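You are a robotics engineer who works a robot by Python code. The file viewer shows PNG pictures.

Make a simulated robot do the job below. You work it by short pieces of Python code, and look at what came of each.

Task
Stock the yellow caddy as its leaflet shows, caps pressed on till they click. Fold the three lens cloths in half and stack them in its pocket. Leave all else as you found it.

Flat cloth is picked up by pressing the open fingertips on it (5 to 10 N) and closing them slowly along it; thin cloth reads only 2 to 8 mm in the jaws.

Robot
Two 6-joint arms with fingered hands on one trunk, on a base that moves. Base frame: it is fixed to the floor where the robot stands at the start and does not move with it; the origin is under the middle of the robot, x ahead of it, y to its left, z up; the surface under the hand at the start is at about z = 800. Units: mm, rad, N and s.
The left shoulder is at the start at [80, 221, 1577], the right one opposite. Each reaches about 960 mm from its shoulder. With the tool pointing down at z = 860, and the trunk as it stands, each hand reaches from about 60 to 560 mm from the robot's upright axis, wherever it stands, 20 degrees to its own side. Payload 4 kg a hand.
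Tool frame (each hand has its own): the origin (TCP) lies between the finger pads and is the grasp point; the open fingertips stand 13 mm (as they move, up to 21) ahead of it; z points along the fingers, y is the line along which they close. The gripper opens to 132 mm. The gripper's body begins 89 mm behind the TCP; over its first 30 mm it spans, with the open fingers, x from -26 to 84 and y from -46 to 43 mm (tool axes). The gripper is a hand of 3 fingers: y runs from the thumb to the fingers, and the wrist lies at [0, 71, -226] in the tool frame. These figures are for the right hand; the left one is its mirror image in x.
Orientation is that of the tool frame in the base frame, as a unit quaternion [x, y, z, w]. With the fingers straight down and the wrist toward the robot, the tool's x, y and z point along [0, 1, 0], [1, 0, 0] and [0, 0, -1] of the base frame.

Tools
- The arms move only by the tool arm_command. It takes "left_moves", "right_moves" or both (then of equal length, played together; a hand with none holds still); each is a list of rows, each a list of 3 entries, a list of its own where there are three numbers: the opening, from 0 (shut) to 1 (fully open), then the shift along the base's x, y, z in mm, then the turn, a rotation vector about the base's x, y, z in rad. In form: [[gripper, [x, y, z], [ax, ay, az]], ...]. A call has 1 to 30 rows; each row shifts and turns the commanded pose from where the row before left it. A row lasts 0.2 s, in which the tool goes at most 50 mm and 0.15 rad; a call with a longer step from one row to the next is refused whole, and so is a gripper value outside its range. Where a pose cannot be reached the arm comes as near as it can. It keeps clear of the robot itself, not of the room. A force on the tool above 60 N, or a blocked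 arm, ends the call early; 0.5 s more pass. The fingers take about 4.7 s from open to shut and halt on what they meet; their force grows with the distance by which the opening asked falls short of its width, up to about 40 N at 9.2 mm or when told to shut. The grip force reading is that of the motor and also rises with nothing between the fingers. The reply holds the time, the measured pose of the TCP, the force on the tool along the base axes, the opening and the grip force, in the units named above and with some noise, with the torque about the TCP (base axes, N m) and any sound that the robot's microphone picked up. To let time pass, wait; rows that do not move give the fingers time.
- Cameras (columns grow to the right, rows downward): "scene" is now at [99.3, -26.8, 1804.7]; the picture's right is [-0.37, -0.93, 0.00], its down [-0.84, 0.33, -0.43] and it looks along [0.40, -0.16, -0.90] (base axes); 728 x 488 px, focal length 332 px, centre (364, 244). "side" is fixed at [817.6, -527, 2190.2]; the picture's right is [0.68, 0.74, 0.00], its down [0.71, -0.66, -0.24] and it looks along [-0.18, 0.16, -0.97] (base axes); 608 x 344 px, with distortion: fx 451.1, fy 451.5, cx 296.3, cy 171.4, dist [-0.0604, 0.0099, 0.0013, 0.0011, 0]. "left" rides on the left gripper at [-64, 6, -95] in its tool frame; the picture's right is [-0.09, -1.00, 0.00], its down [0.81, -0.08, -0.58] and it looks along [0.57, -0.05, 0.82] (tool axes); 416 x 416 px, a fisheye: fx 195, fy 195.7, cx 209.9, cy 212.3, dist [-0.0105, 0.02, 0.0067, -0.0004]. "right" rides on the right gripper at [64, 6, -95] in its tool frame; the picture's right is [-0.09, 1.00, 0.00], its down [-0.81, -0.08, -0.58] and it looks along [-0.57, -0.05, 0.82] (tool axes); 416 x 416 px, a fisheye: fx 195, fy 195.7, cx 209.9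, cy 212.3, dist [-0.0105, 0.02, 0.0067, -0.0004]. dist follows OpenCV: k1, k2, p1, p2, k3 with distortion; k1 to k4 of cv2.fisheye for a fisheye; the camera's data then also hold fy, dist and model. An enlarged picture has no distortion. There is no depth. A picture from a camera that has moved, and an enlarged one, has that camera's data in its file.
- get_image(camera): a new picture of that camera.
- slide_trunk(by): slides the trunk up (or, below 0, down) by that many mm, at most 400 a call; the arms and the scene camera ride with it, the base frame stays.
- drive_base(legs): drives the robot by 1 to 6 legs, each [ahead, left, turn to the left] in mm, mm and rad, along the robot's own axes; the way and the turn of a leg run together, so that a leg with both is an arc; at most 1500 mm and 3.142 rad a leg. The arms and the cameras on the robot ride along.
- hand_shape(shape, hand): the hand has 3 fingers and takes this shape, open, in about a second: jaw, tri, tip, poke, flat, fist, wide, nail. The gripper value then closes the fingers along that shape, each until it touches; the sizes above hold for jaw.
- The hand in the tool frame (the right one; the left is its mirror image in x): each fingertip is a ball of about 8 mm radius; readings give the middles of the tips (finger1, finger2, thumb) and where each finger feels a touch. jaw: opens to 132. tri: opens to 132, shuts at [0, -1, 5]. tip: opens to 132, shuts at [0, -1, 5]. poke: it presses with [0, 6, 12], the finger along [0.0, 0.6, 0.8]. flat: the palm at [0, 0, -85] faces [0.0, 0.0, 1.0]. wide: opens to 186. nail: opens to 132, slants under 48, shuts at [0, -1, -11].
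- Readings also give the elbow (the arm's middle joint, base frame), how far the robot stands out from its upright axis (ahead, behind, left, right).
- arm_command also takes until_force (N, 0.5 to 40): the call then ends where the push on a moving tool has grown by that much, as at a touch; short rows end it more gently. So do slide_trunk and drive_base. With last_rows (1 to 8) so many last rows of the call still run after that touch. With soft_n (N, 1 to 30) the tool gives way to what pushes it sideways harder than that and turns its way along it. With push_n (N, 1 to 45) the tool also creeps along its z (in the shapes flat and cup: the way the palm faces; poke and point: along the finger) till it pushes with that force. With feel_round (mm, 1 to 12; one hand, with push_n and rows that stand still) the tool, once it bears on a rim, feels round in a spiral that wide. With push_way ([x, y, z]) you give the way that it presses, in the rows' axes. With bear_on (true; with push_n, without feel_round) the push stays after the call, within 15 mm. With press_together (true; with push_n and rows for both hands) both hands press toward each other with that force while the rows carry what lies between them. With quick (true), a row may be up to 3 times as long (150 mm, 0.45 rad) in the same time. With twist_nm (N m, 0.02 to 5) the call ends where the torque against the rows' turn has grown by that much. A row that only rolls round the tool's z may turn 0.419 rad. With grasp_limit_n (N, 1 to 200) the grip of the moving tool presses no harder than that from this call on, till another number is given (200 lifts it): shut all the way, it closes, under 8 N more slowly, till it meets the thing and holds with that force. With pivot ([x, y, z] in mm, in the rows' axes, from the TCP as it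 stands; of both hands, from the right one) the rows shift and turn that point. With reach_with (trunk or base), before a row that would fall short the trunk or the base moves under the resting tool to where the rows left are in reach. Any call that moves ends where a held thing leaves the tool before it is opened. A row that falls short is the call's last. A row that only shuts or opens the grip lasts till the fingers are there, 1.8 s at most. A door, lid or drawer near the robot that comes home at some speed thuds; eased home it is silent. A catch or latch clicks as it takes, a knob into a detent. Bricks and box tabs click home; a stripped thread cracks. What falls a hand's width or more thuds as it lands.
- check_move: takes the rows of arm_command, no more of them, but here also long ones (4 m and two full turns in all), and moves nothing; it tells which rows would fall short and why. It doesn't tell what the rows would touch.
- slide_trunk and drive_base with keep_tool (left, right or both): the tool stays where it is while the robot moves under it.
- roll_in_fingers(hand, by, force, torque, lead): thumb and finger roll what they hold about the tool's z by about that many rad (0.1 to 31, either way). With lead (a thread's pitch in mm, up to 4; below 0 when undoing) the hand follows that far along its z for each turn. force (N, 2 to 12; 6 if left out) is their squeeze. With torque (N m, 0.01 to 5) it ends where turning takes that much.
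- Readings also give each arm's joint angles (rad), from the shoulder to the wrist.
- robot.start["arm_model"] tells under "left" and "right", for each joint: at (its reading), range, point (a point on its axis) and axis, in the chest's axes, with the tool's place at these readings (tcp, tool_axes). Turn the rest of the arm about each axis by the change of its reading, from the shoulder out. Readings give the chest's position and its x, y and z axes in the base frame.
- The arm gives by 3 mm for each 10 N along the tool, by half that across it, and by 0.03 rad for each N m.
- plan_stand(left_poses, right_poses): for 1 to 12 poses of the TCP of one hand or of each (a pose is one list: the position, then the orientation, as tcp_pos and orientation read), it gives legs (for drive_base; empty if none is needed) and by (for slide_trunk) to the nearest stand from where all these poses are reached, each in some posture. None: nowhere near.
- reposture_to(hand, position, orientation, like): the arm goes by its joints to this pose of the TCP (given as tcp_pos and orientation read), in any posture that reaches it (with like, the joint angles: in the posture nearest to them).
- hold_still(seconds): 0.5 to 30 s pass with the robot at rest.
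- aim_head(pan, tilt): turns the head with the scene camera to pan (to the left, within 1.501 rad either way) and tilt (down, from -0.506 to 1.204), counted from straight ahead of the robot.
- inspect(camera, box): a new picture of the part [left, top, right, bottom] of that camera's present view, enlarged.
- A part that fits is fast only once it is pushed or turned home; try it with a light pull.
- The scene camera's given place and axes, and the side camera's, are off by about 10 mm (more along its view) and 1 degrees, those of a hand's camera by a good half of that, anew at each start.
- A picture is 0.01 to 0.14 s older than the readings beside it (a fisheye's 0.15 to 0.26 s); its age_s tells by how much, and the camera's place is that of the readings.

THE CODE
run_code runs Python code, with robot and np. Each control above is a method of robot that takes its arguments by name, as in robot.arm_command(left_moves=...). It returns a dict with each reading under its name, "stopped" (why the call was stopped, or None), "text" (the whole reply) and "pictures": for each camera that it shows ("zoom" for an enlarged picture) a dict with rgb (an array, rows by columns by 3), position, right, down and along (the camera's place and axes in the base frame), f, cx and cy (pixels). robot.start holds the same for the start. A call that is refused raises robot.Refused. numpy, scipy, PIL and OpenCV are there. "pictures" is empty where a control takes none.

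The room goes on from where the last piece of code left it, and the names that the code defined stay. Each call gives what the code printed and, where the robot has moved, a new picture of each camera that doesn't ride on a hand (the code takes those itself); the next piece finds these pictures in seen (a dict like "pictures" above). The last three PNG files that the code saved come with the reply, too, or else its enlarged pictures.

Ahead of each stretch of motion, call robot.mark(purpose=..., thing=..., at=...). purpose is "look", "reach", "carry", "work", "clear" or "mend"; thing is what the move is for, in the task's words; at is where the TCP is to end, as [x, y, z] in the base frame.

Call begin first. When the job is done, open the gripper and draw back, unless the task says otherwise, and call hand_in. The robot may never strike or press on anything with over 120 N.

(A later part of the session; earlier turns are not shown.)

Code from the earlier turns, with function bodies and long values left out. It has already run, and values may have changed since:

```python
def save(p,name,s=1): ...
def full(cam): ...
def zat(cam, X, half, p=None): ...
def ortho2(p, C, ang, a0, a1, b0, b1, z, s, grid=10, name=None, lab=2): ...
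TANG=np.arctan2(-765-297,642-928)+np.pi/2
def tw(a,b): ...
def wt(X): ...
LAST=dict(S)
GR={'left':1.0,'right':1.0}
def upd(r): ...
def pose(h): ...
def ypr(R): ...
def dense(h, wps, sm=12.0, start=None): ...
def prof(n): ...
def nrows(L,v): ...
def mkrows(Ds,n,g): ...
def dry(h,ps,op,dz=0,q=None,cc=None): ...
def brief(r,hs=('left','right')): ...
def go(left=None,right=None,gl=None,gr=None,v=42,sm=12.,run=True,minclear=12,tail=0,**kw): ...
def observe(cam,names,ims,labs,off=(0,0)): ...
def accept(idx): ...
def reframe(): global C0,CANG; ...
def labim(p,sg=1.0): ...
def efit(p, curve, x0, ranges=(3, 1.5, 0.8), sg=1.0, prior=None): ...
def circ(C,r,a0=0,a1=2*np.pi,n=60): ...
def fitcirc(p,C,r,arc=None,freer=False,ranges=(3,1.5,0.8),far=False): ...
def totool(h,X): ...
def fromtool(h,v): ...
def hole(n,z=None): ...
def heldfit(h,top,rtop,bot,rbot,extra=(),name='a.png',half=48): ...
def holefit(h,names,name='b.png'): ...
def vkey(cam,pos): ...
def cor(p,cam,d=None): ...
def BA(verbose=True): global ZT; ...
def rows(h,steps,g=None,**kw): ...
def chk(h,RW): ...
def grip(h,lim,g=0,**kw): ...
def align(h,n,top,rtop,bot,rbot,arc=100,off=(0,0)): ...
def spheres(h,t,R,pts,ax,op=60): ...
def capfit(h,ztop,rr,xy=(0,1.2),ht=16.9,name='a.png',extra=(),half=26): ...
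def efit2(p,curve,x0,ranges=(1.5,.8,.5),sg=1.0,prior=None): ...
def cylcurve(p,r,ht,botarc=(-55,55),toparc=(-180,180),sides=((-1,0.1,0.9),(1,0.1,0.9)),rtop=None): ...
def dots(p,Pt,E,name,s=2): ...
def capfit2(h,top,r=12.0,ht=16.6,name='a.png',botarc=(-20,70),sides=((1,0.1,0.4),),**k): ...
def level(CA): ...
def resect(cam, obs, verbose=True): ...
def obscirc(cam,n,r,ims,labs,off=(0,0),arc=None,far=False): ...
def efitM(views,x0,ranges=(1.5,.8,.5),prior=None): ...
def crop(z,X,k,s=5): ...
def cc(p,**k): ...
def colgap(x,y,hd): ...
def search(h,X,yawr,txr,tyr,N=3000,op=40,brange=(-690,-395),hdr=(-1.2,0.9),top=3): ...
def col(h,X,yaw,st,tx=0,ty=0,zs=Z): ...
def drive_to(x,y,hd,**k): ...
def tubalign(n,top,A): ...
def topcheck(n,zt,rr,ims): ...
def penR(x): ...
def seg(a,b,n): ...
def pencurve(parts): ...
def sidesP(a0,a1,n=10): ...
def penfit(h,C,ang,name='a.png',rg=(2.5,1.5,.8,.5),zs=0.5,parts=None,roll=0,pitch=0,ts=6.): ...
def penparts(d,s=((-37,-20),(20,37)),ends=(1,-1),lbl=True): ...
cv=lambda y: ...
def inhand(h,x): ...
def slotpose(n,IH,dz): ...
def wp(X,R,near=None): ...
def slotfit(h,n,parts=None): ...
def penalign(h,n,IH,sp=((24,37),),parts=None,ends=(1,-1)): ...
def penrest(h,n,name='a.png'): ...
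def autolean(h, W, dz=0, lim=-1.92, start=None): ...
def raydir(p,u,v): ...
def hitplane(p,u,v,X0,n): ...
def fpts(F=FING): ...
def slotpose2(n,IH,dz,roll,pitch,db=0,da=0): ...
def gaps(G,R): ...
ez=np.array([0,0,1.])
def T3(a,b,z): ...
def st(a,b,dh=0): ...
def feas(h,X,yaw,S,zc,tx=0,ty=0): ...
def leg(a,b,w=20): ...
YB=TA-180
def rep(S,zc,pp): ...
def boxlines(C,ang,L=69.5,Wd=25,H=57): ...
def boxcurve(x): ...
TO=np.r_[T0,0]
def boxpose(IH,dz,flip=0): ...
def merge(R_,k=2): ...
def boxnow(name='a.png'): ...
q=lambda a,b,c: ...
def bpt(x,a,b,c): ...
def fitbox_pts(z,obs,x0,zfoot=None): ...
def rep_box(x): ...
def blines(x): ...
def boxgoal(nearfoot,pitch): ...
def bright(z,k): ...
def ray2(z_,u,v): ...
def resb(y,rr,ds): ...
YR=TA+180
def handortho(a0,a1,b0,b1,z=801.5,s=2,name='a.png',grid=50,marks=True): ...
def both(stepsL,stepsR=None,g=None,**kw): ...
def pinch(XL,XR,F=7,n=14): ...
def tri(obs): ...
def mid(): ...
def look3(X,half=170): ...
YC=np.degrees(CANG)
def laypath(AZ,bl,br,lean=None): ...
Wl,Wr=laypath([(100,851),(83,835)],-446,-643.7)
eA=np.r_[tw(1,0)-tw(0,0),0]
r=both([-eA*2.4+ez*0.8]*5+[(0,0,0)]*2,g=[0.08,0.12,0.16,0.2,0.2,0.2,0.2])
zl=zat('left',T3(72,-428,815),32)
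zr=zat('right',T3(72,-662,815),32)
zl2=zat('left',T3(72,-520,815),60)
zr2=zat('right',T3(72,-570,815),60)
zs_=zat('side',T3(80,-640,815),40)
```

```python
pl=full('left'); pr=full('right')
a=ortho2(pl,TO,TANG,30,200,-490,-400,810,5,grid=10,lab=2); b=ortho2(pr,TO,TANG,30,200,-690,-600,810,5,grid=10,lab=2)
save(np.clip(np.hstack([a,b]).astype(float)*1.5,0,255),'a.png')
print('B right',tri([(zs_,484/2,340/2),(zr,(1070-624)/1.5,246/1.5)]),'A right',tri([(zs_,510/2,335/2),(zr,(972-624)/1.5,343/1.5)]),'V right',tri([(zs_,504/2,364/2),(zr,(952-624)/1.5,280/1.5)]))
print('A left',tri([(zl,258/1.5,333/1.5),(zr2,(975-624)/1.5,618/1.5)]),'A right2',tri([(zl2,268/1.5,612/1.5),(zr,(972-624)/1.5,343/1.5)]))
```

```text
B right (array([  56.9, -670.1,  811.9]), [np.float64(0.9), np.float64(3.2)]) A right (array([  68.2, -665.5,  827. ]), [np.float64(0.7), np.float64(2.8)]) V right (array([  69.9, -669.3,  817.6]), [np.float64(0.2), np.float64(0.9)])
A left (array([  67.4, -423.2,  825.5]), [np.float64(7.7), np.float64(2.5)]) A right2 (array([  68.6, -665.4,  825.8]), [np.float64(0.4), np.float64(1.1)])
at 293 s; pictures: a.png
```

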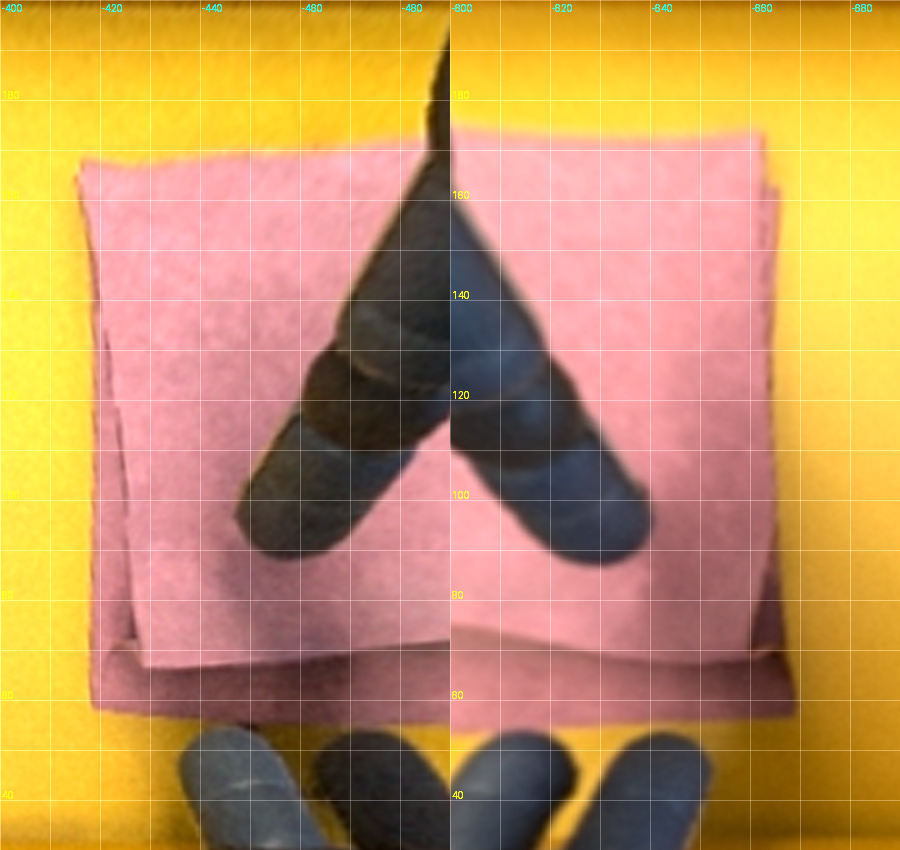

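```python
GO2=0.185
b0=wt(LAST['robot x, y, heading']); SG=st(-222,-815); sh=-815-b0[1]
Wl=[(T3(76,-448,866),YC-180,-1.4,0),(T3(146,-773-sh,876),YB-1,-1.4,0)]
Wr=[(T3(75,-646,866),YC+180,-1.4,0),(T3(142.5,-971-sh,876),YR-1,-1.4,0)]
robot.mark(purpose='reach',thing='green lens cloth',at=[float(v) for v in T3(142.5,-971,815)])
r=go(left=Wl,right=Wr,gl=0.2,gr=0.2,v=35,sm=8)
r=drive_to(SG[0],SG[1],LAST['robot x, y, heading'][2])
print(wt(pose('left')[0]),wt(pose('right')[0]),wt(LAST['robot x, y, heading']))
handortho(-10,310,-1030,-710)
save(zat('scene',T3(115,-545,815),130),'b.png',1.5)
save(bright(zat('side',T3(115,-545,815),110),1.7),'c.png',2)
```

```text
left rows 7 unreached [] clear 234 sph 16 j6min -1.13 j4min 1.92 qend [-0.67 -0.26  0.    1.92 -0.43 -1.13 -2.41]
right rows 7 unreached [] clear 224 sph 16 j6min -1.13 j4min 1.95 qend [-0.29 -0.4   0.    2.02 -0.23 -0.98 -2.77]
check: every row is in reach
left fingertips at the last pose, as now bent (base frame): [[175.0, -55.0, 872.0], [168.0, -78.0, 871.0], [213.0, -78.0, 871.0]]
right fingertips at the last pose, as now bent (base frame): [[114.0, -269.0, 872.0], [120.0, -246.0, 872.0], [159.0, -269.0, 872.0]]
left [192.6 -72.3 875.8] ypr [164.2  -1.1  -0. ] F [0.4, 0.1, 0.2] T [-0.02, 0.07, -0.01] w 25.1 gf 0.1 q [-0.67, -0.27, 0.0, 1.93, -0.44, -1.13, -2.4]
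right [ 137.7 -263.9  876.4] ypr [ 1.642e+02 -1.500e+00 -1.000e-01] F [0.4, 0.8, 0.1] T [-0.13, 0.09, -0.01] w 26.7 gf 0.0 q [-0.3, -0.41, 0.0, 2.04, -0.22, -0.98, -2.78]
t 295.0 chest [-171.2, -19.1, 1482.7] base [-173.7, -17.6, -0.271] ["left joints allow a turn about the tool's z of: [0.349, -1.396]", "right joints allow a turn about the tool's z of: [1.571, 0.0]"]
leg [   1.5 -224.4] 0.0
left [ 133.6 -291.7  876.3] ypr [164.   -1.1  -0. ] F [0.5, -0.1, 0.1] T [-0.01, 0.08, 0.0] w 25.1 gf 0.0 q [-0.67, -0.27, 0.0, 1.93, -0.44, -1.13, -2.4]
right [  77.9 -482.5  875.7] ypr [164.   -1.4  -0. ] F [0.3, -0.6, 1.0] T [0.1, 0.08, 0.0] w 26.7 gf 0.1 q [-0.3, -0.41, 0.0, 2.04, -0.23, -0.98, -2.77]
t 297.3 chest [-230.3, -237.5, 1482.7] base [-230.7, -238.2, -0.272] []
[ 146.25030332 -775.34243969] [ 142.08186499 -974.06273086] [-219.42919024 -818.41502947]
at 297 s; pictures: scene, side, a.png, b.png, c.png
```

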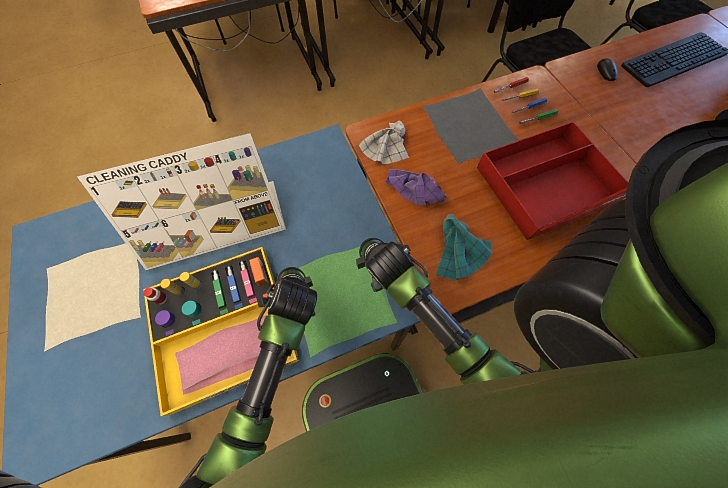

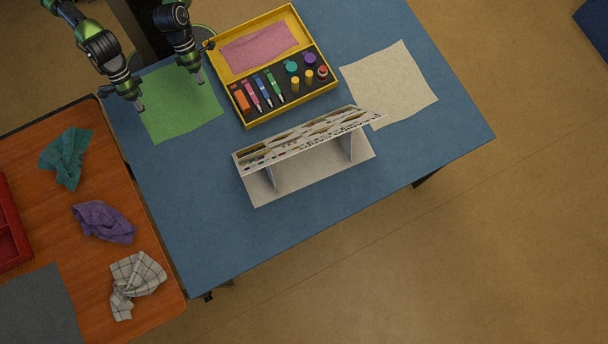

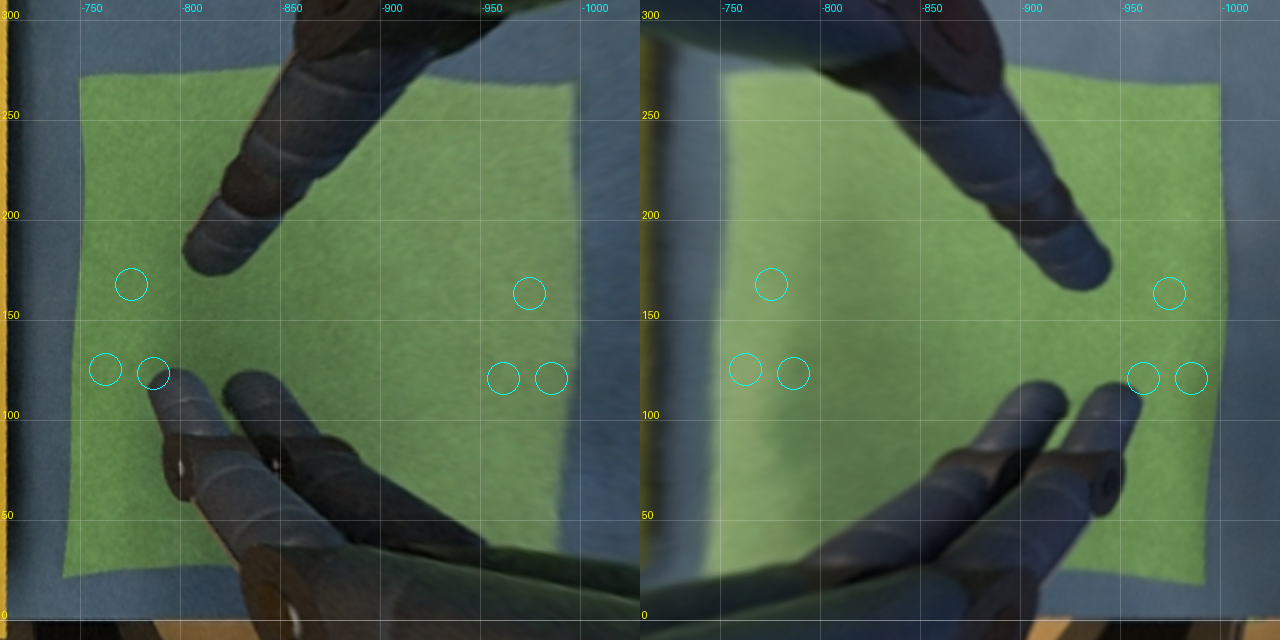

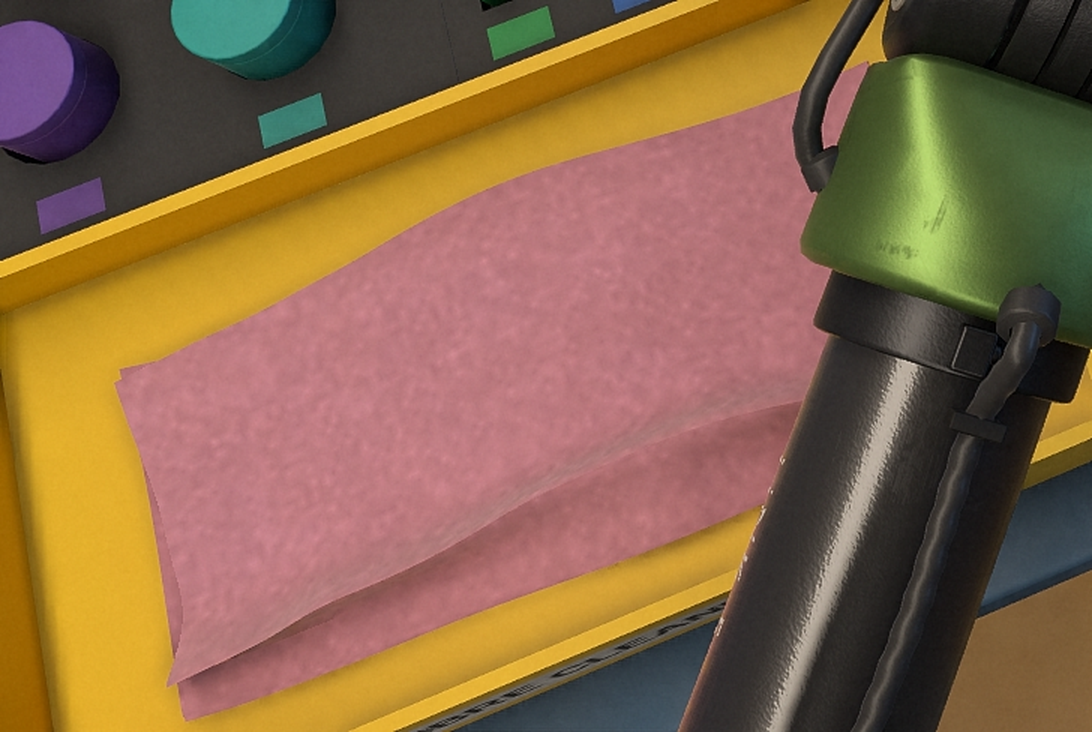

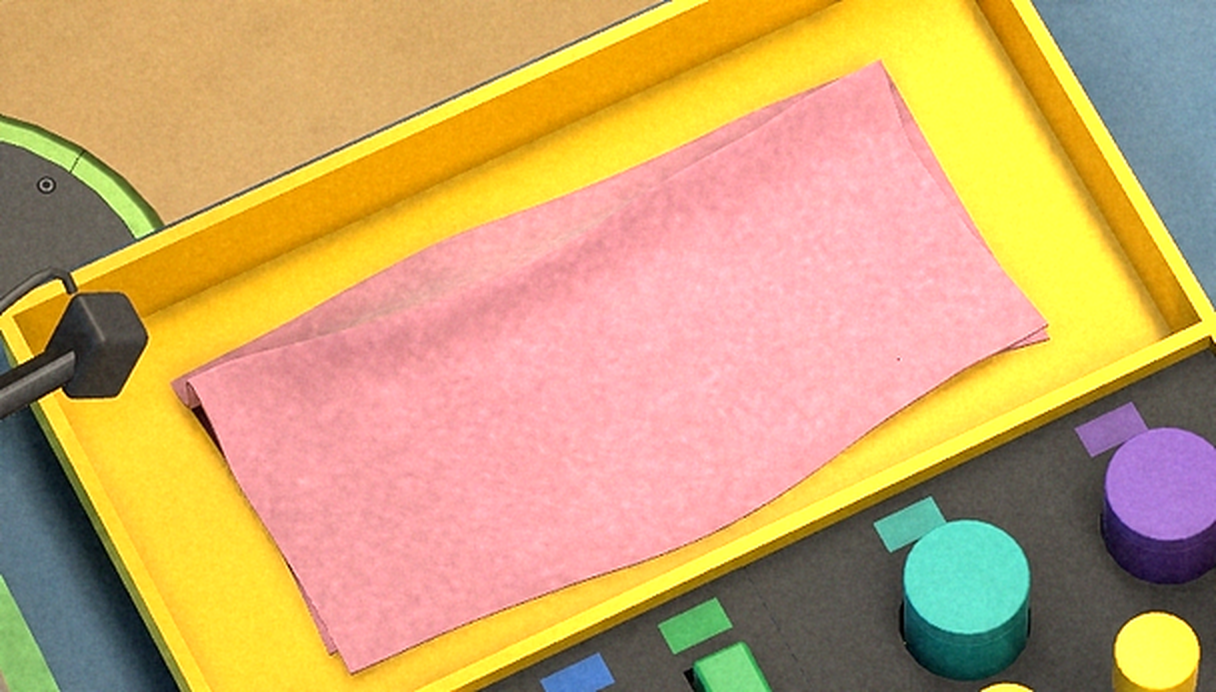

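```python
def pinch(XL,XR,F=7,n=7,pre=4):
    dl=XL-pose('left')[0]; dr=XR-pose('right')[0]; k=max(2,int(np.linalg.norm(dl)/16)+1); w_=np.diff(np.r_[0,np.sin(np.linspace(0,1,k+1)[1:]*np.pi/2)**1.5])
    r=both([dl*a for a in w_],[dr*a for a in w_]); g0=GR['left']
    gs=[g0]*pre+list(np.linspace(g0,0,n+1)[1:])+[0]*2
    r=both([(0,0,0)]*len(gs),g=gs,push_n=F,grasp_limit_n=200); print(r['left_fingertips'],r['right_fingertips']); return r
r=pinch(T3(147,-773,818),T3(143.5,-973,818))
handortho(-10,310,-1030,-710,marks=False)
z0=[bright(zat(h,pose(h)[0],35),2.2)['rgb'] for h in('left','right')]; save(np.hstack(z0),'b.png',1.5)
save(bright(zat('side',T3(145,-870,815),110),1.7),'c.png',2)
```

```text
left [ 134.8 -288.3  818. ] ypr [ 1.64e+02 -1.20e+00  1.00e-01] F [0.3, -0.1, 0.4] T [0.0, 0.05, 0.01] w 25.1 gf 0.1 q [-0.67, -0.26, 0.0, 1.75, -0.48, -0.98, -2.32]
right [  79.9 -480.4  818.5] ypr [164.   -1.4  -0. ] F [-0.5, -0.2, 0.4] T [0.03, -0.08, 0.01] w 26.7 gf 0.2 q [-0.3, -0.39, 0.0, 1.85, -0.26, -0.83, -2.72]
t 299.1 chest [-229.8, -235.6, 1482.7] base [-230.7, -238.1, -0.272] ["left joints allow a turn about the tool's z of: [0.349, -1.745]", "right joints allow a turn about the tool's z of: [1.92, -0.175]"]
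STOPPED: stopped in row 6 (right hand): the held thing left the tool; the commanded pose is now the measured one
left [ 134.4 -288.4  814.2] ypr [ 1.64e+02 -1.10e+00  1.00e-01] F [0.4, -0.6, 2.3] T [0.04, 0.12, -0.01] w 12.7 gf 14.3 q [-0.67, -0.25, 0.0, 1.73, -0.48, -0.97, -2.31]
right [  79.2 -481.1  815.4] ypr [ 1.64e+02 -1.30e+00 -1.00e-01] F [-2.2, -0.3, 6.4] T [0.1, -0.1, 0.02] w 18.9 gf 0.0 q [-0.3, -0.39, 0.0, 1.84, -0.26, -0.82, -2.72]
t 301.1 chest [-230.9, -235.1, 1482.8] base [-230.7, -238.1, -0.272] ['left_mean force: [0.2, 0.11, 3.99]', 'right_mean force: [-0.02, -0.99, 3.35]', 'right_touch: [-, -, [1.2, -21.3, 14.8]]', "left joints allow a turn about the tool's z of: [0.349, -1.745]", "right joints allow a turn about the tool's z of: [1.92, -0.175]", 'stopped in row 6 (right hand): the held thing left the tool; the commanded pose is now the measured one']
[[-11.9, 9.0, 3.0], [11.7, 9.3, 3.0], [0.3, -7.4, 0.5]] [[12.1, 17.5, 4.6], [-12.3, 17.8, 4.1], [-0.5, -19.7, 3.8]]
at 301 s; pictures: scene, side, a.png, b.png, c.png
```

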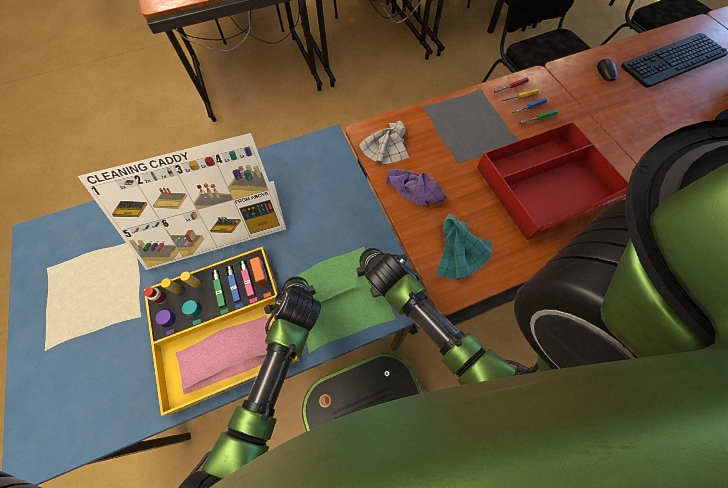

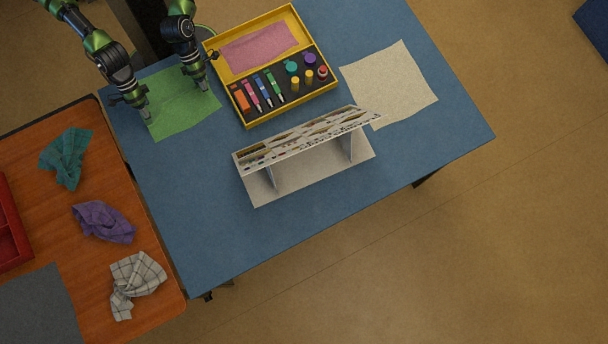

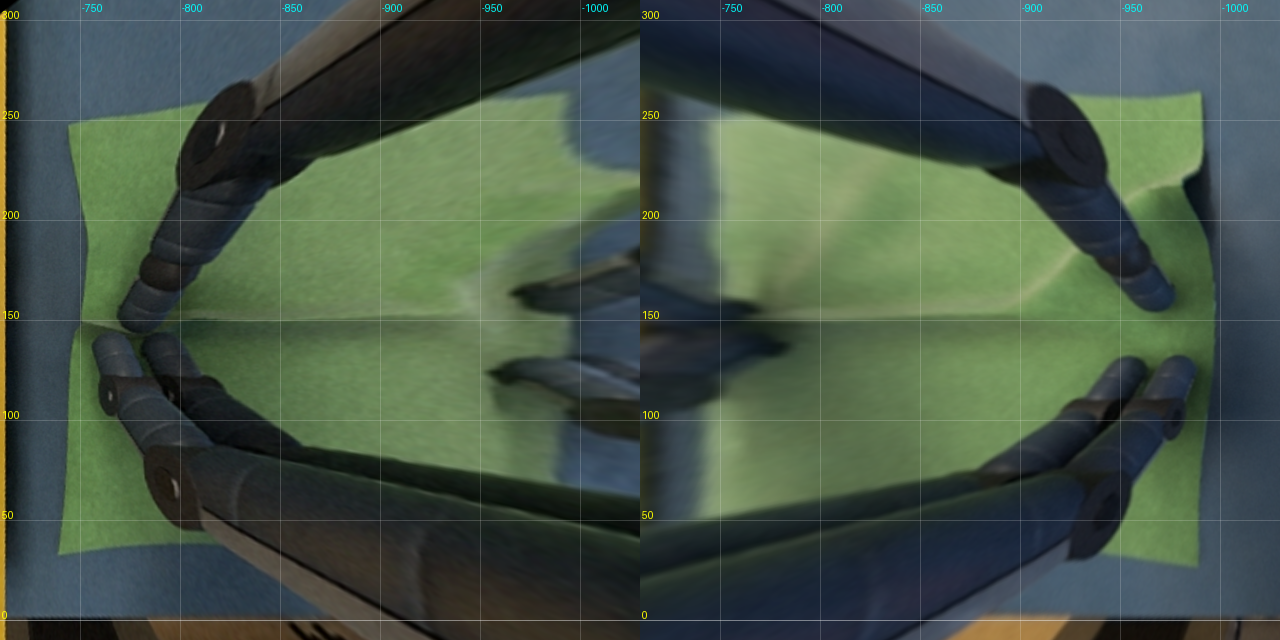

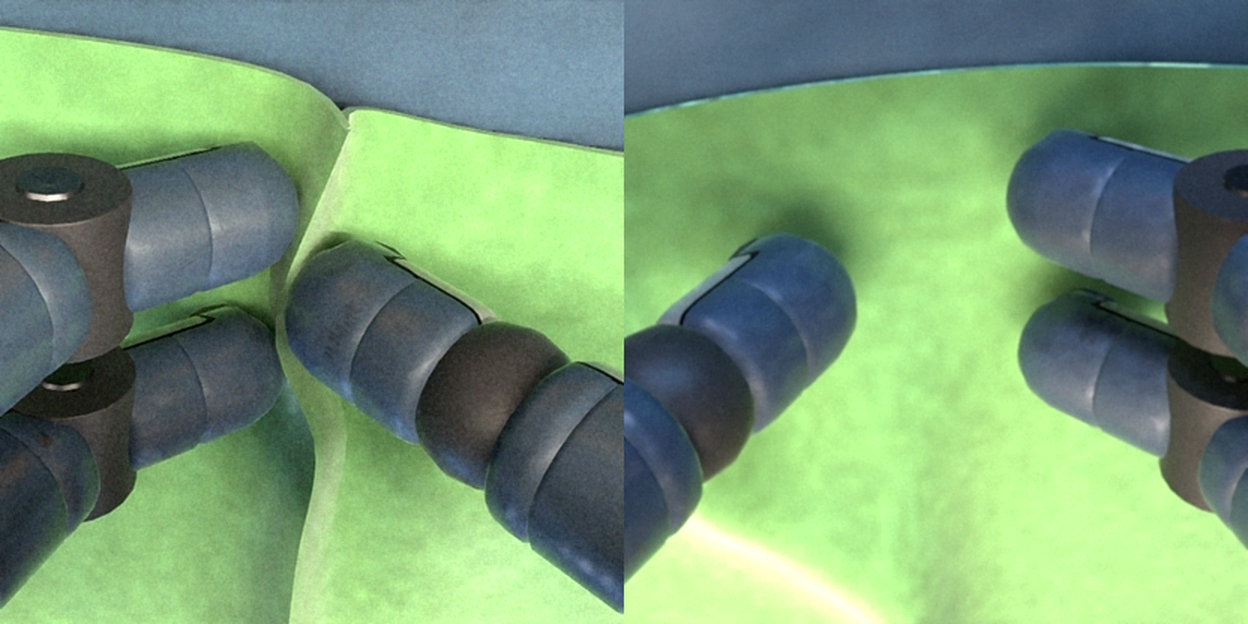

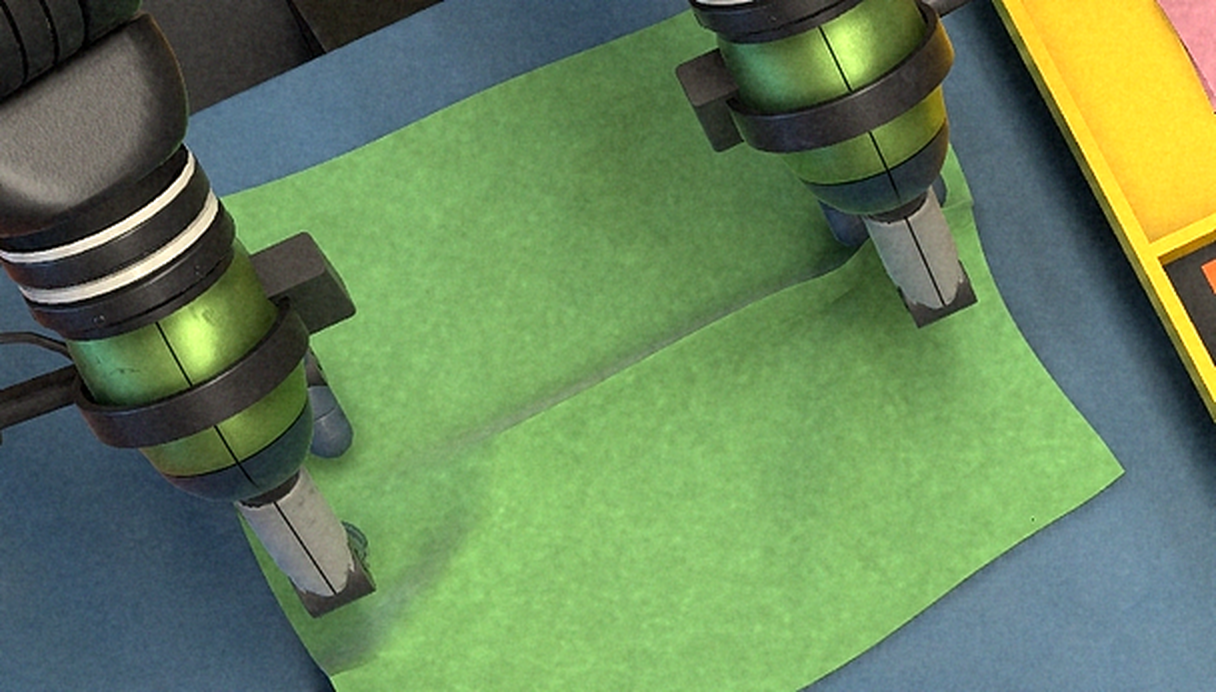

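```python
GR['left']=0.0
robot.mark(purpose='mend',thing='green lens cloth',at=[float(v) for v in T3(151,-972,815)])
r=rows('right',[tuple(ez*6+eA*2),tuple(ez*3+eA*5),(0,0,0),(0,0,0)],g=0.2); print(r['right_fingertips'], LAST['left_grip_width'],LAST['left_grip_force'])
handortho(-10,310,-1030,-710)
save(bright(zat('right',T3(160,-985,805),70),1.7),'b.png',2)
save(bright(zat('side',T3(145,-900,815),110),1.7),'c.png',2)
```

```text
right [  85.7 -482.7  822.4] ypr [164.   -1.4  -0. ] F [0.3, -0.3, -0.3] T [0.05, 0.05, 0.01] w 26.4 gf 0.1 q [-0.29, -0.37, 0.0, 1.85, -0.25, -0.84, -2.74]
t 302.5 chest [-230.2, -235.5, 1482.7] base [-230.7, -238.1, -0.272] ['left_mean force: [-0.07, -0.18, 4.53]', 'right_mean force: [-0.21, -0.1, -0.43]', "right joints allow a turn about the tool's z of: [1.92, 0.0]"]
[[12.1, 22.3, 4.6], [-11.6, 20.8, 5.3], [-0.3, -23.8, 4.2]] 7.4 1.0
at 302 s; pictures: scene, side, a.png, b.png, c.png
```

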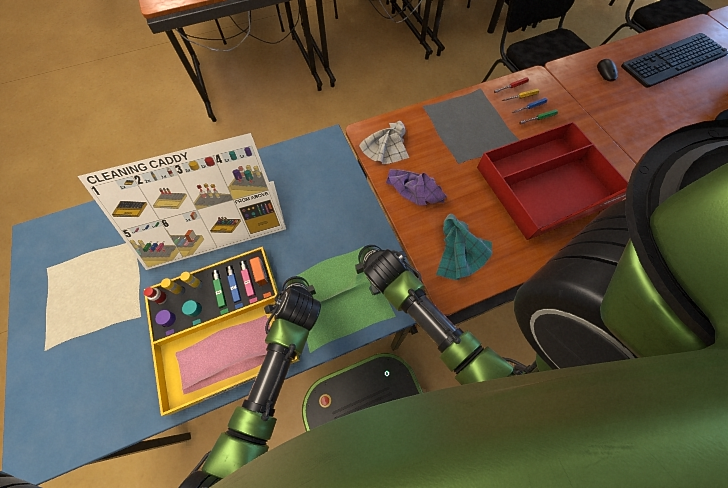

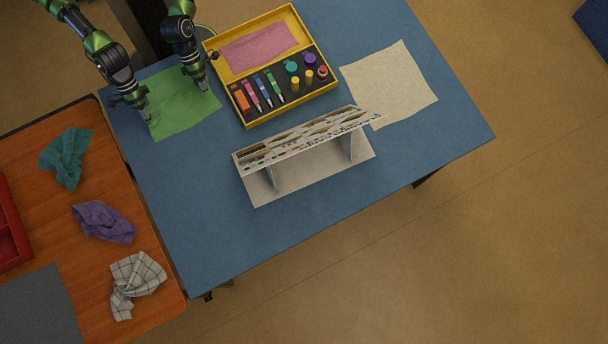

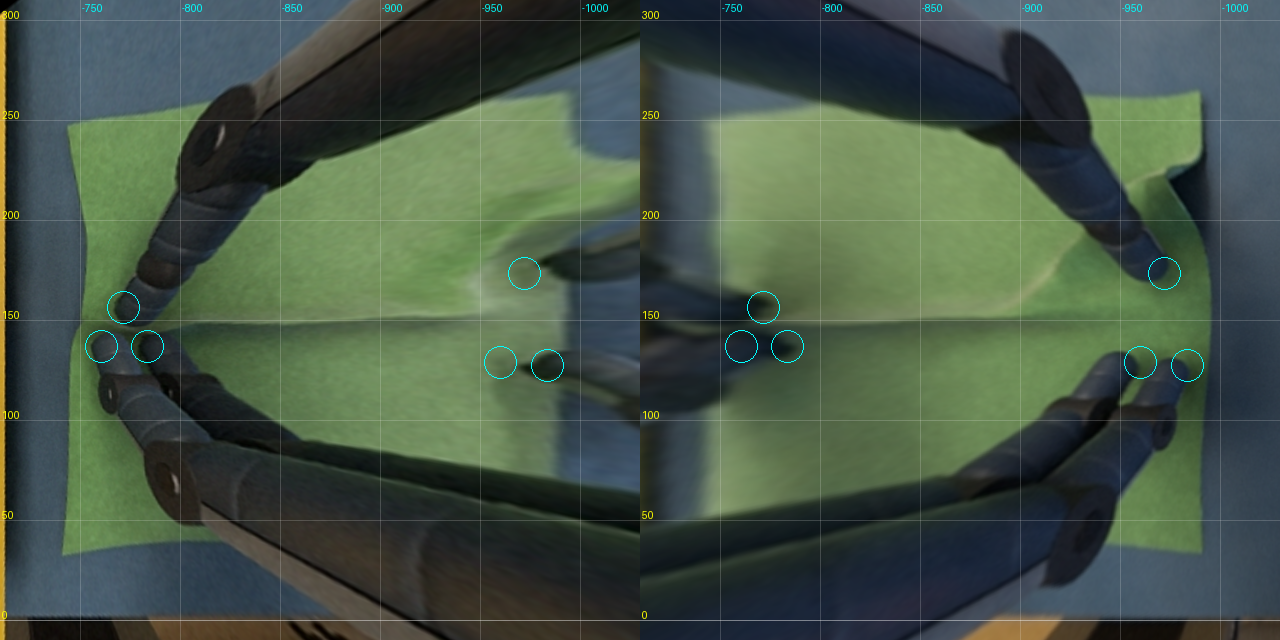

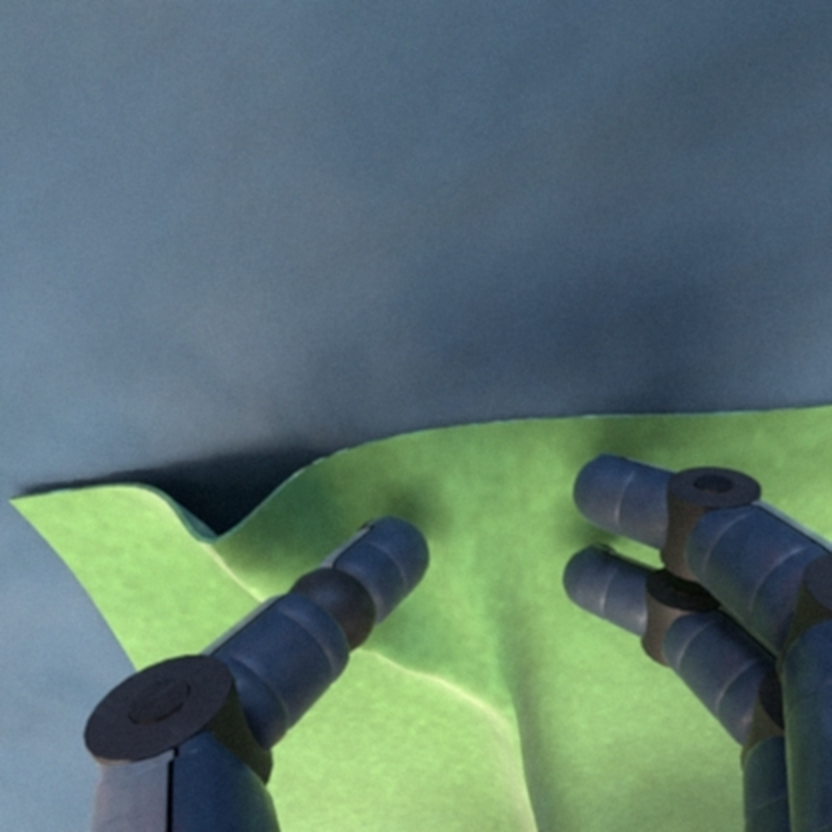

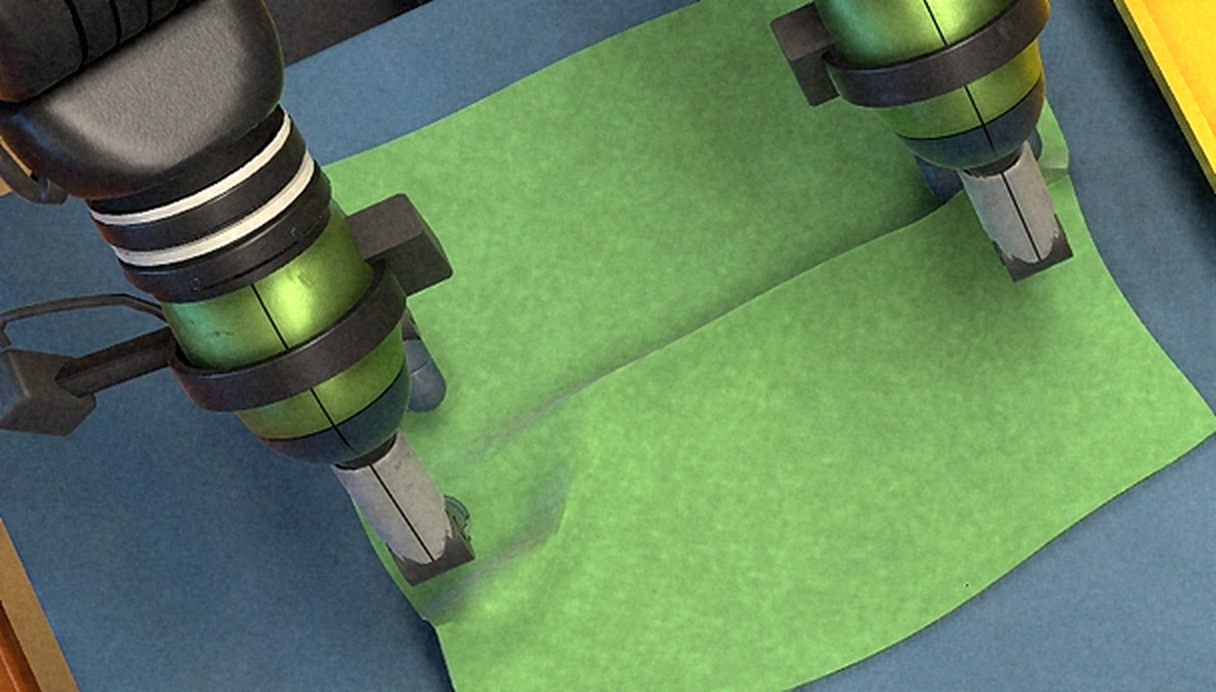

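```python
zl=zat('left',T3(160,-972,815),40); save(bright(zl,2),'a.png',2.2)
zr=zat('right',T3(148,-790,815),40); save(bright(zr,2),'b.png',2.2)
print(LAST['text'])
```

```text
time_s: 302.5
left_tcp_pos: [134.8, -288.9, 814.4]
left_orientation: [-0.602, 0.799, 0.008, -0.007]
left_ft_force: [0.0, -0.1, 4.5]
left_mean force: [-0.07, -0.18, 4.53]
left_wrist_torque: [0.04, 0.13, 0.0]
left_grip_width: 7.4
left_grip_force: 1.0
left_shape: jaw
left_fingertips: [[-11.5, 10.0, 4.1], [11.8, 9.7, 4.9], [-0.5, -9.6, 2.7]]
left_joint angles: [-0.667, -0.253, 0.0, 1.733, -0.483, -0.97, -2.309]
left_elbow: [-128.0, 2.0, 1110.0]
right_tcp_pos: [85.7, -482.7, 822.4]
right_orientation: [-0.602, 0.799, 0.01, -0.007]
right_ft_force: [0.3, -0.3, -0.3]
right_mean force: [-0.21, -0.1, -0.43]
right_wrist_torque: [0.05, 0.05, 0.01]
right_grip_width: 26.4
right_grip_force: 0.1
right_shape: jaw
right_fingertips: [[12.1, 22.3, 4.6], [-11.6, 20.8, 5.3], [-0.3, -23.8, 4.2]]
right_joint angles: [-0.291, -0.374, 0.0, 1.85, -0.248, -0.841, -2.737]
right_elbow: [-314.0, -471.0, 1120.0]
right joints allow a turn about the tool's z of: [1.92, 0.0]
trunk travel left (down, up): [-735.0, 105.0]
robot x, y, heading: [-230.7, -238.1, -0.272]
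stands out: [440.0, 290.0, 330.0, 310.0]
chest position: [-230.2, -235.5, 1482.7]
chest axes: [[0.9633, -0.2685, -0.0005], [0.2685, 0.9633, 0.0002], [0.0004, -0.0003, 1.0]]
head pan, tilt: [-0.38, 1.117]
at 302 s; pictures: a.png, b.png
```

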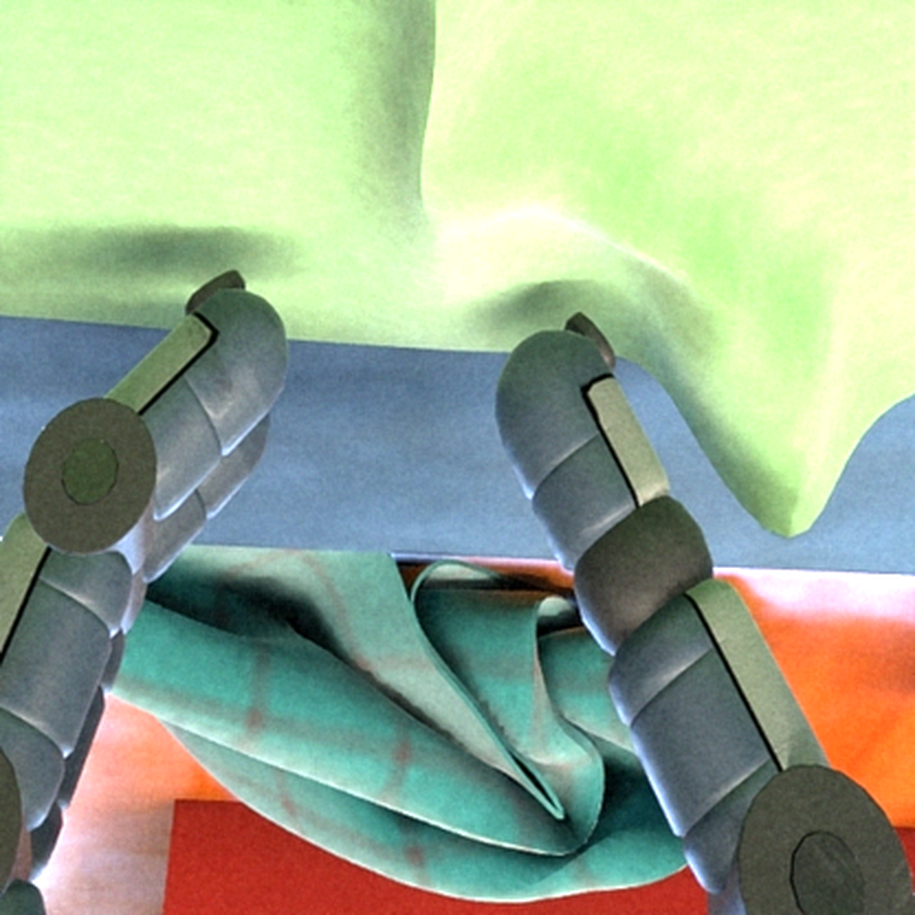

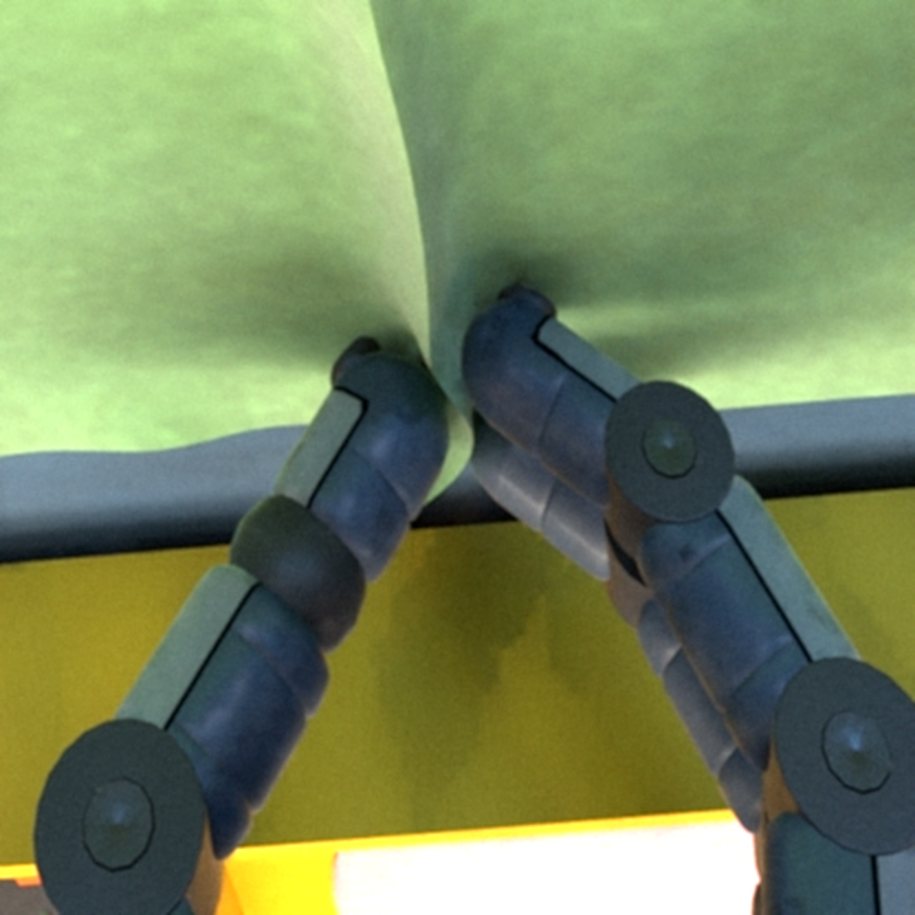

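```python
robot.mark(purpose='reach',thing='green lens cloth',at=[float(v) for v in T3(157.5,-969,815)])
d=T3(157.5,-969,817.5)-pose('right')[0]
def two(L_,R_,**kw):
    f=lambda S_:[[float(g),[float(a) for a in d_],[0,0,0]] for g,d_ in S_]
    r=upd(robot.arm_command(left_moves=f(L_),right_moves=f(R_),**kw)); GR['left']=L_[-1][0]; GR['right']=R_[-1][0]; brief(r); print(r['left_fingertips'],r['right_fingertips']); return r
Z3=np.zeros(3)
r=two([(0,Z3)]*2,[(0.2,d*[1,1,0]),(0.2,d*[0,0,1])])
gs=[0.2]*6+list(np.linspace(0.2,0,8)[1:])+[0]
r=two([(0,Z3)]*len(gs),[(g,Z3) for g in gs],push_n=7)
handortho(-10,310,-1030,-710,marks=False)
z0=[bright(zat(h,pose(h)[0],35),2.2)['rgb'] for h in('left','right')]; save(np.hstack(z0),'b.png',1.5)
save(bright(zat('side',T3(145,-870,815),110),1.7),'c.png',2)
```

```text
left [ 134.8 -288.6  813.1] ypr [ 1.64e+02 -1.20e+00  1.00e-01] F [-0.5, -0.3, 1.0] T [0.07, 0.04, 0.04] w 6.8 gf 39.9 q [-0.67, -0.25, 0.0, 1.73, -0.48, -0.97, -2.31]
right [  94.5 -481.5  817.5] ypr [163.9  -1.4  -0. ] F [-0.5, -1.2, -0.4] T [0.19, -0.08, 0.04] w 26.4 gf 0.0 q [-0.3, -0.35, 0.0, 1.82, -0.25, -0.83, -2.73]
t 303.4 chest [-230.0, -235.6, 1482.7] base [-230.7, -238.1, -0.272] ["left joints allow a turn about the tool's z of: [0.349, -1.745]", "right joints allow a turn about the tool's z of: [1.92, 0.0]"]
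[[-11.8, 6.8, 3.1], [11.5, 6.0, 2.4], [-0.1, -4.3, 0.0]] [[11.7, 21.0, 5.5], [-11.6, 20.8, 5.3], [-0.3, -23.8, 4.2]]
left [ 134.7 -288.7  812.5] ypr [164.   -1.1  -0. ] F [-1.5, 1.5, 7.2] T [0.14, 0.1, 0.05] w 6.8 gf 39.5 q [-0.67, -0.25, 0.0, 1.72, -0.49, -0.97, -2.31]
right [  92.7 -481.5  812.1] ypr [ 1.639e+02 -1.500e+00 -1.000e-01] F [-2.9, -0.1, 6.2] T [0.17, 0.01, 0.01] w 7.8 gf 40.2 q [-0.29, -0.35, 0.0, 1.8, -0.26, -0.82, -2.73]
t 308.8 chest [-231.3, -234.8, 1482.7] base [-230.7, -238.1, -0.272] ['left_mean force: [-1.65, 1.24, 6.5]', 'right_mean force: [-0.9, -0.97, 6.01]', "left joints allow a turn about the tool's z of: [0.349, -1.745]", "right joints allow a turn about the tool's z of: [1.92, -0.175]"]
[[-11.8, 6.8, 3.1], [11.5, 6.0, 2.4], [-0.1, -4.3, 0.0]] [[12.2, 5.4, 1.5], [-12.5, 5.9, 2.2], [0.4, -4.3, 0.3]]
at 309 s; pictures: scene, side, a.png, b.png, c.png
```

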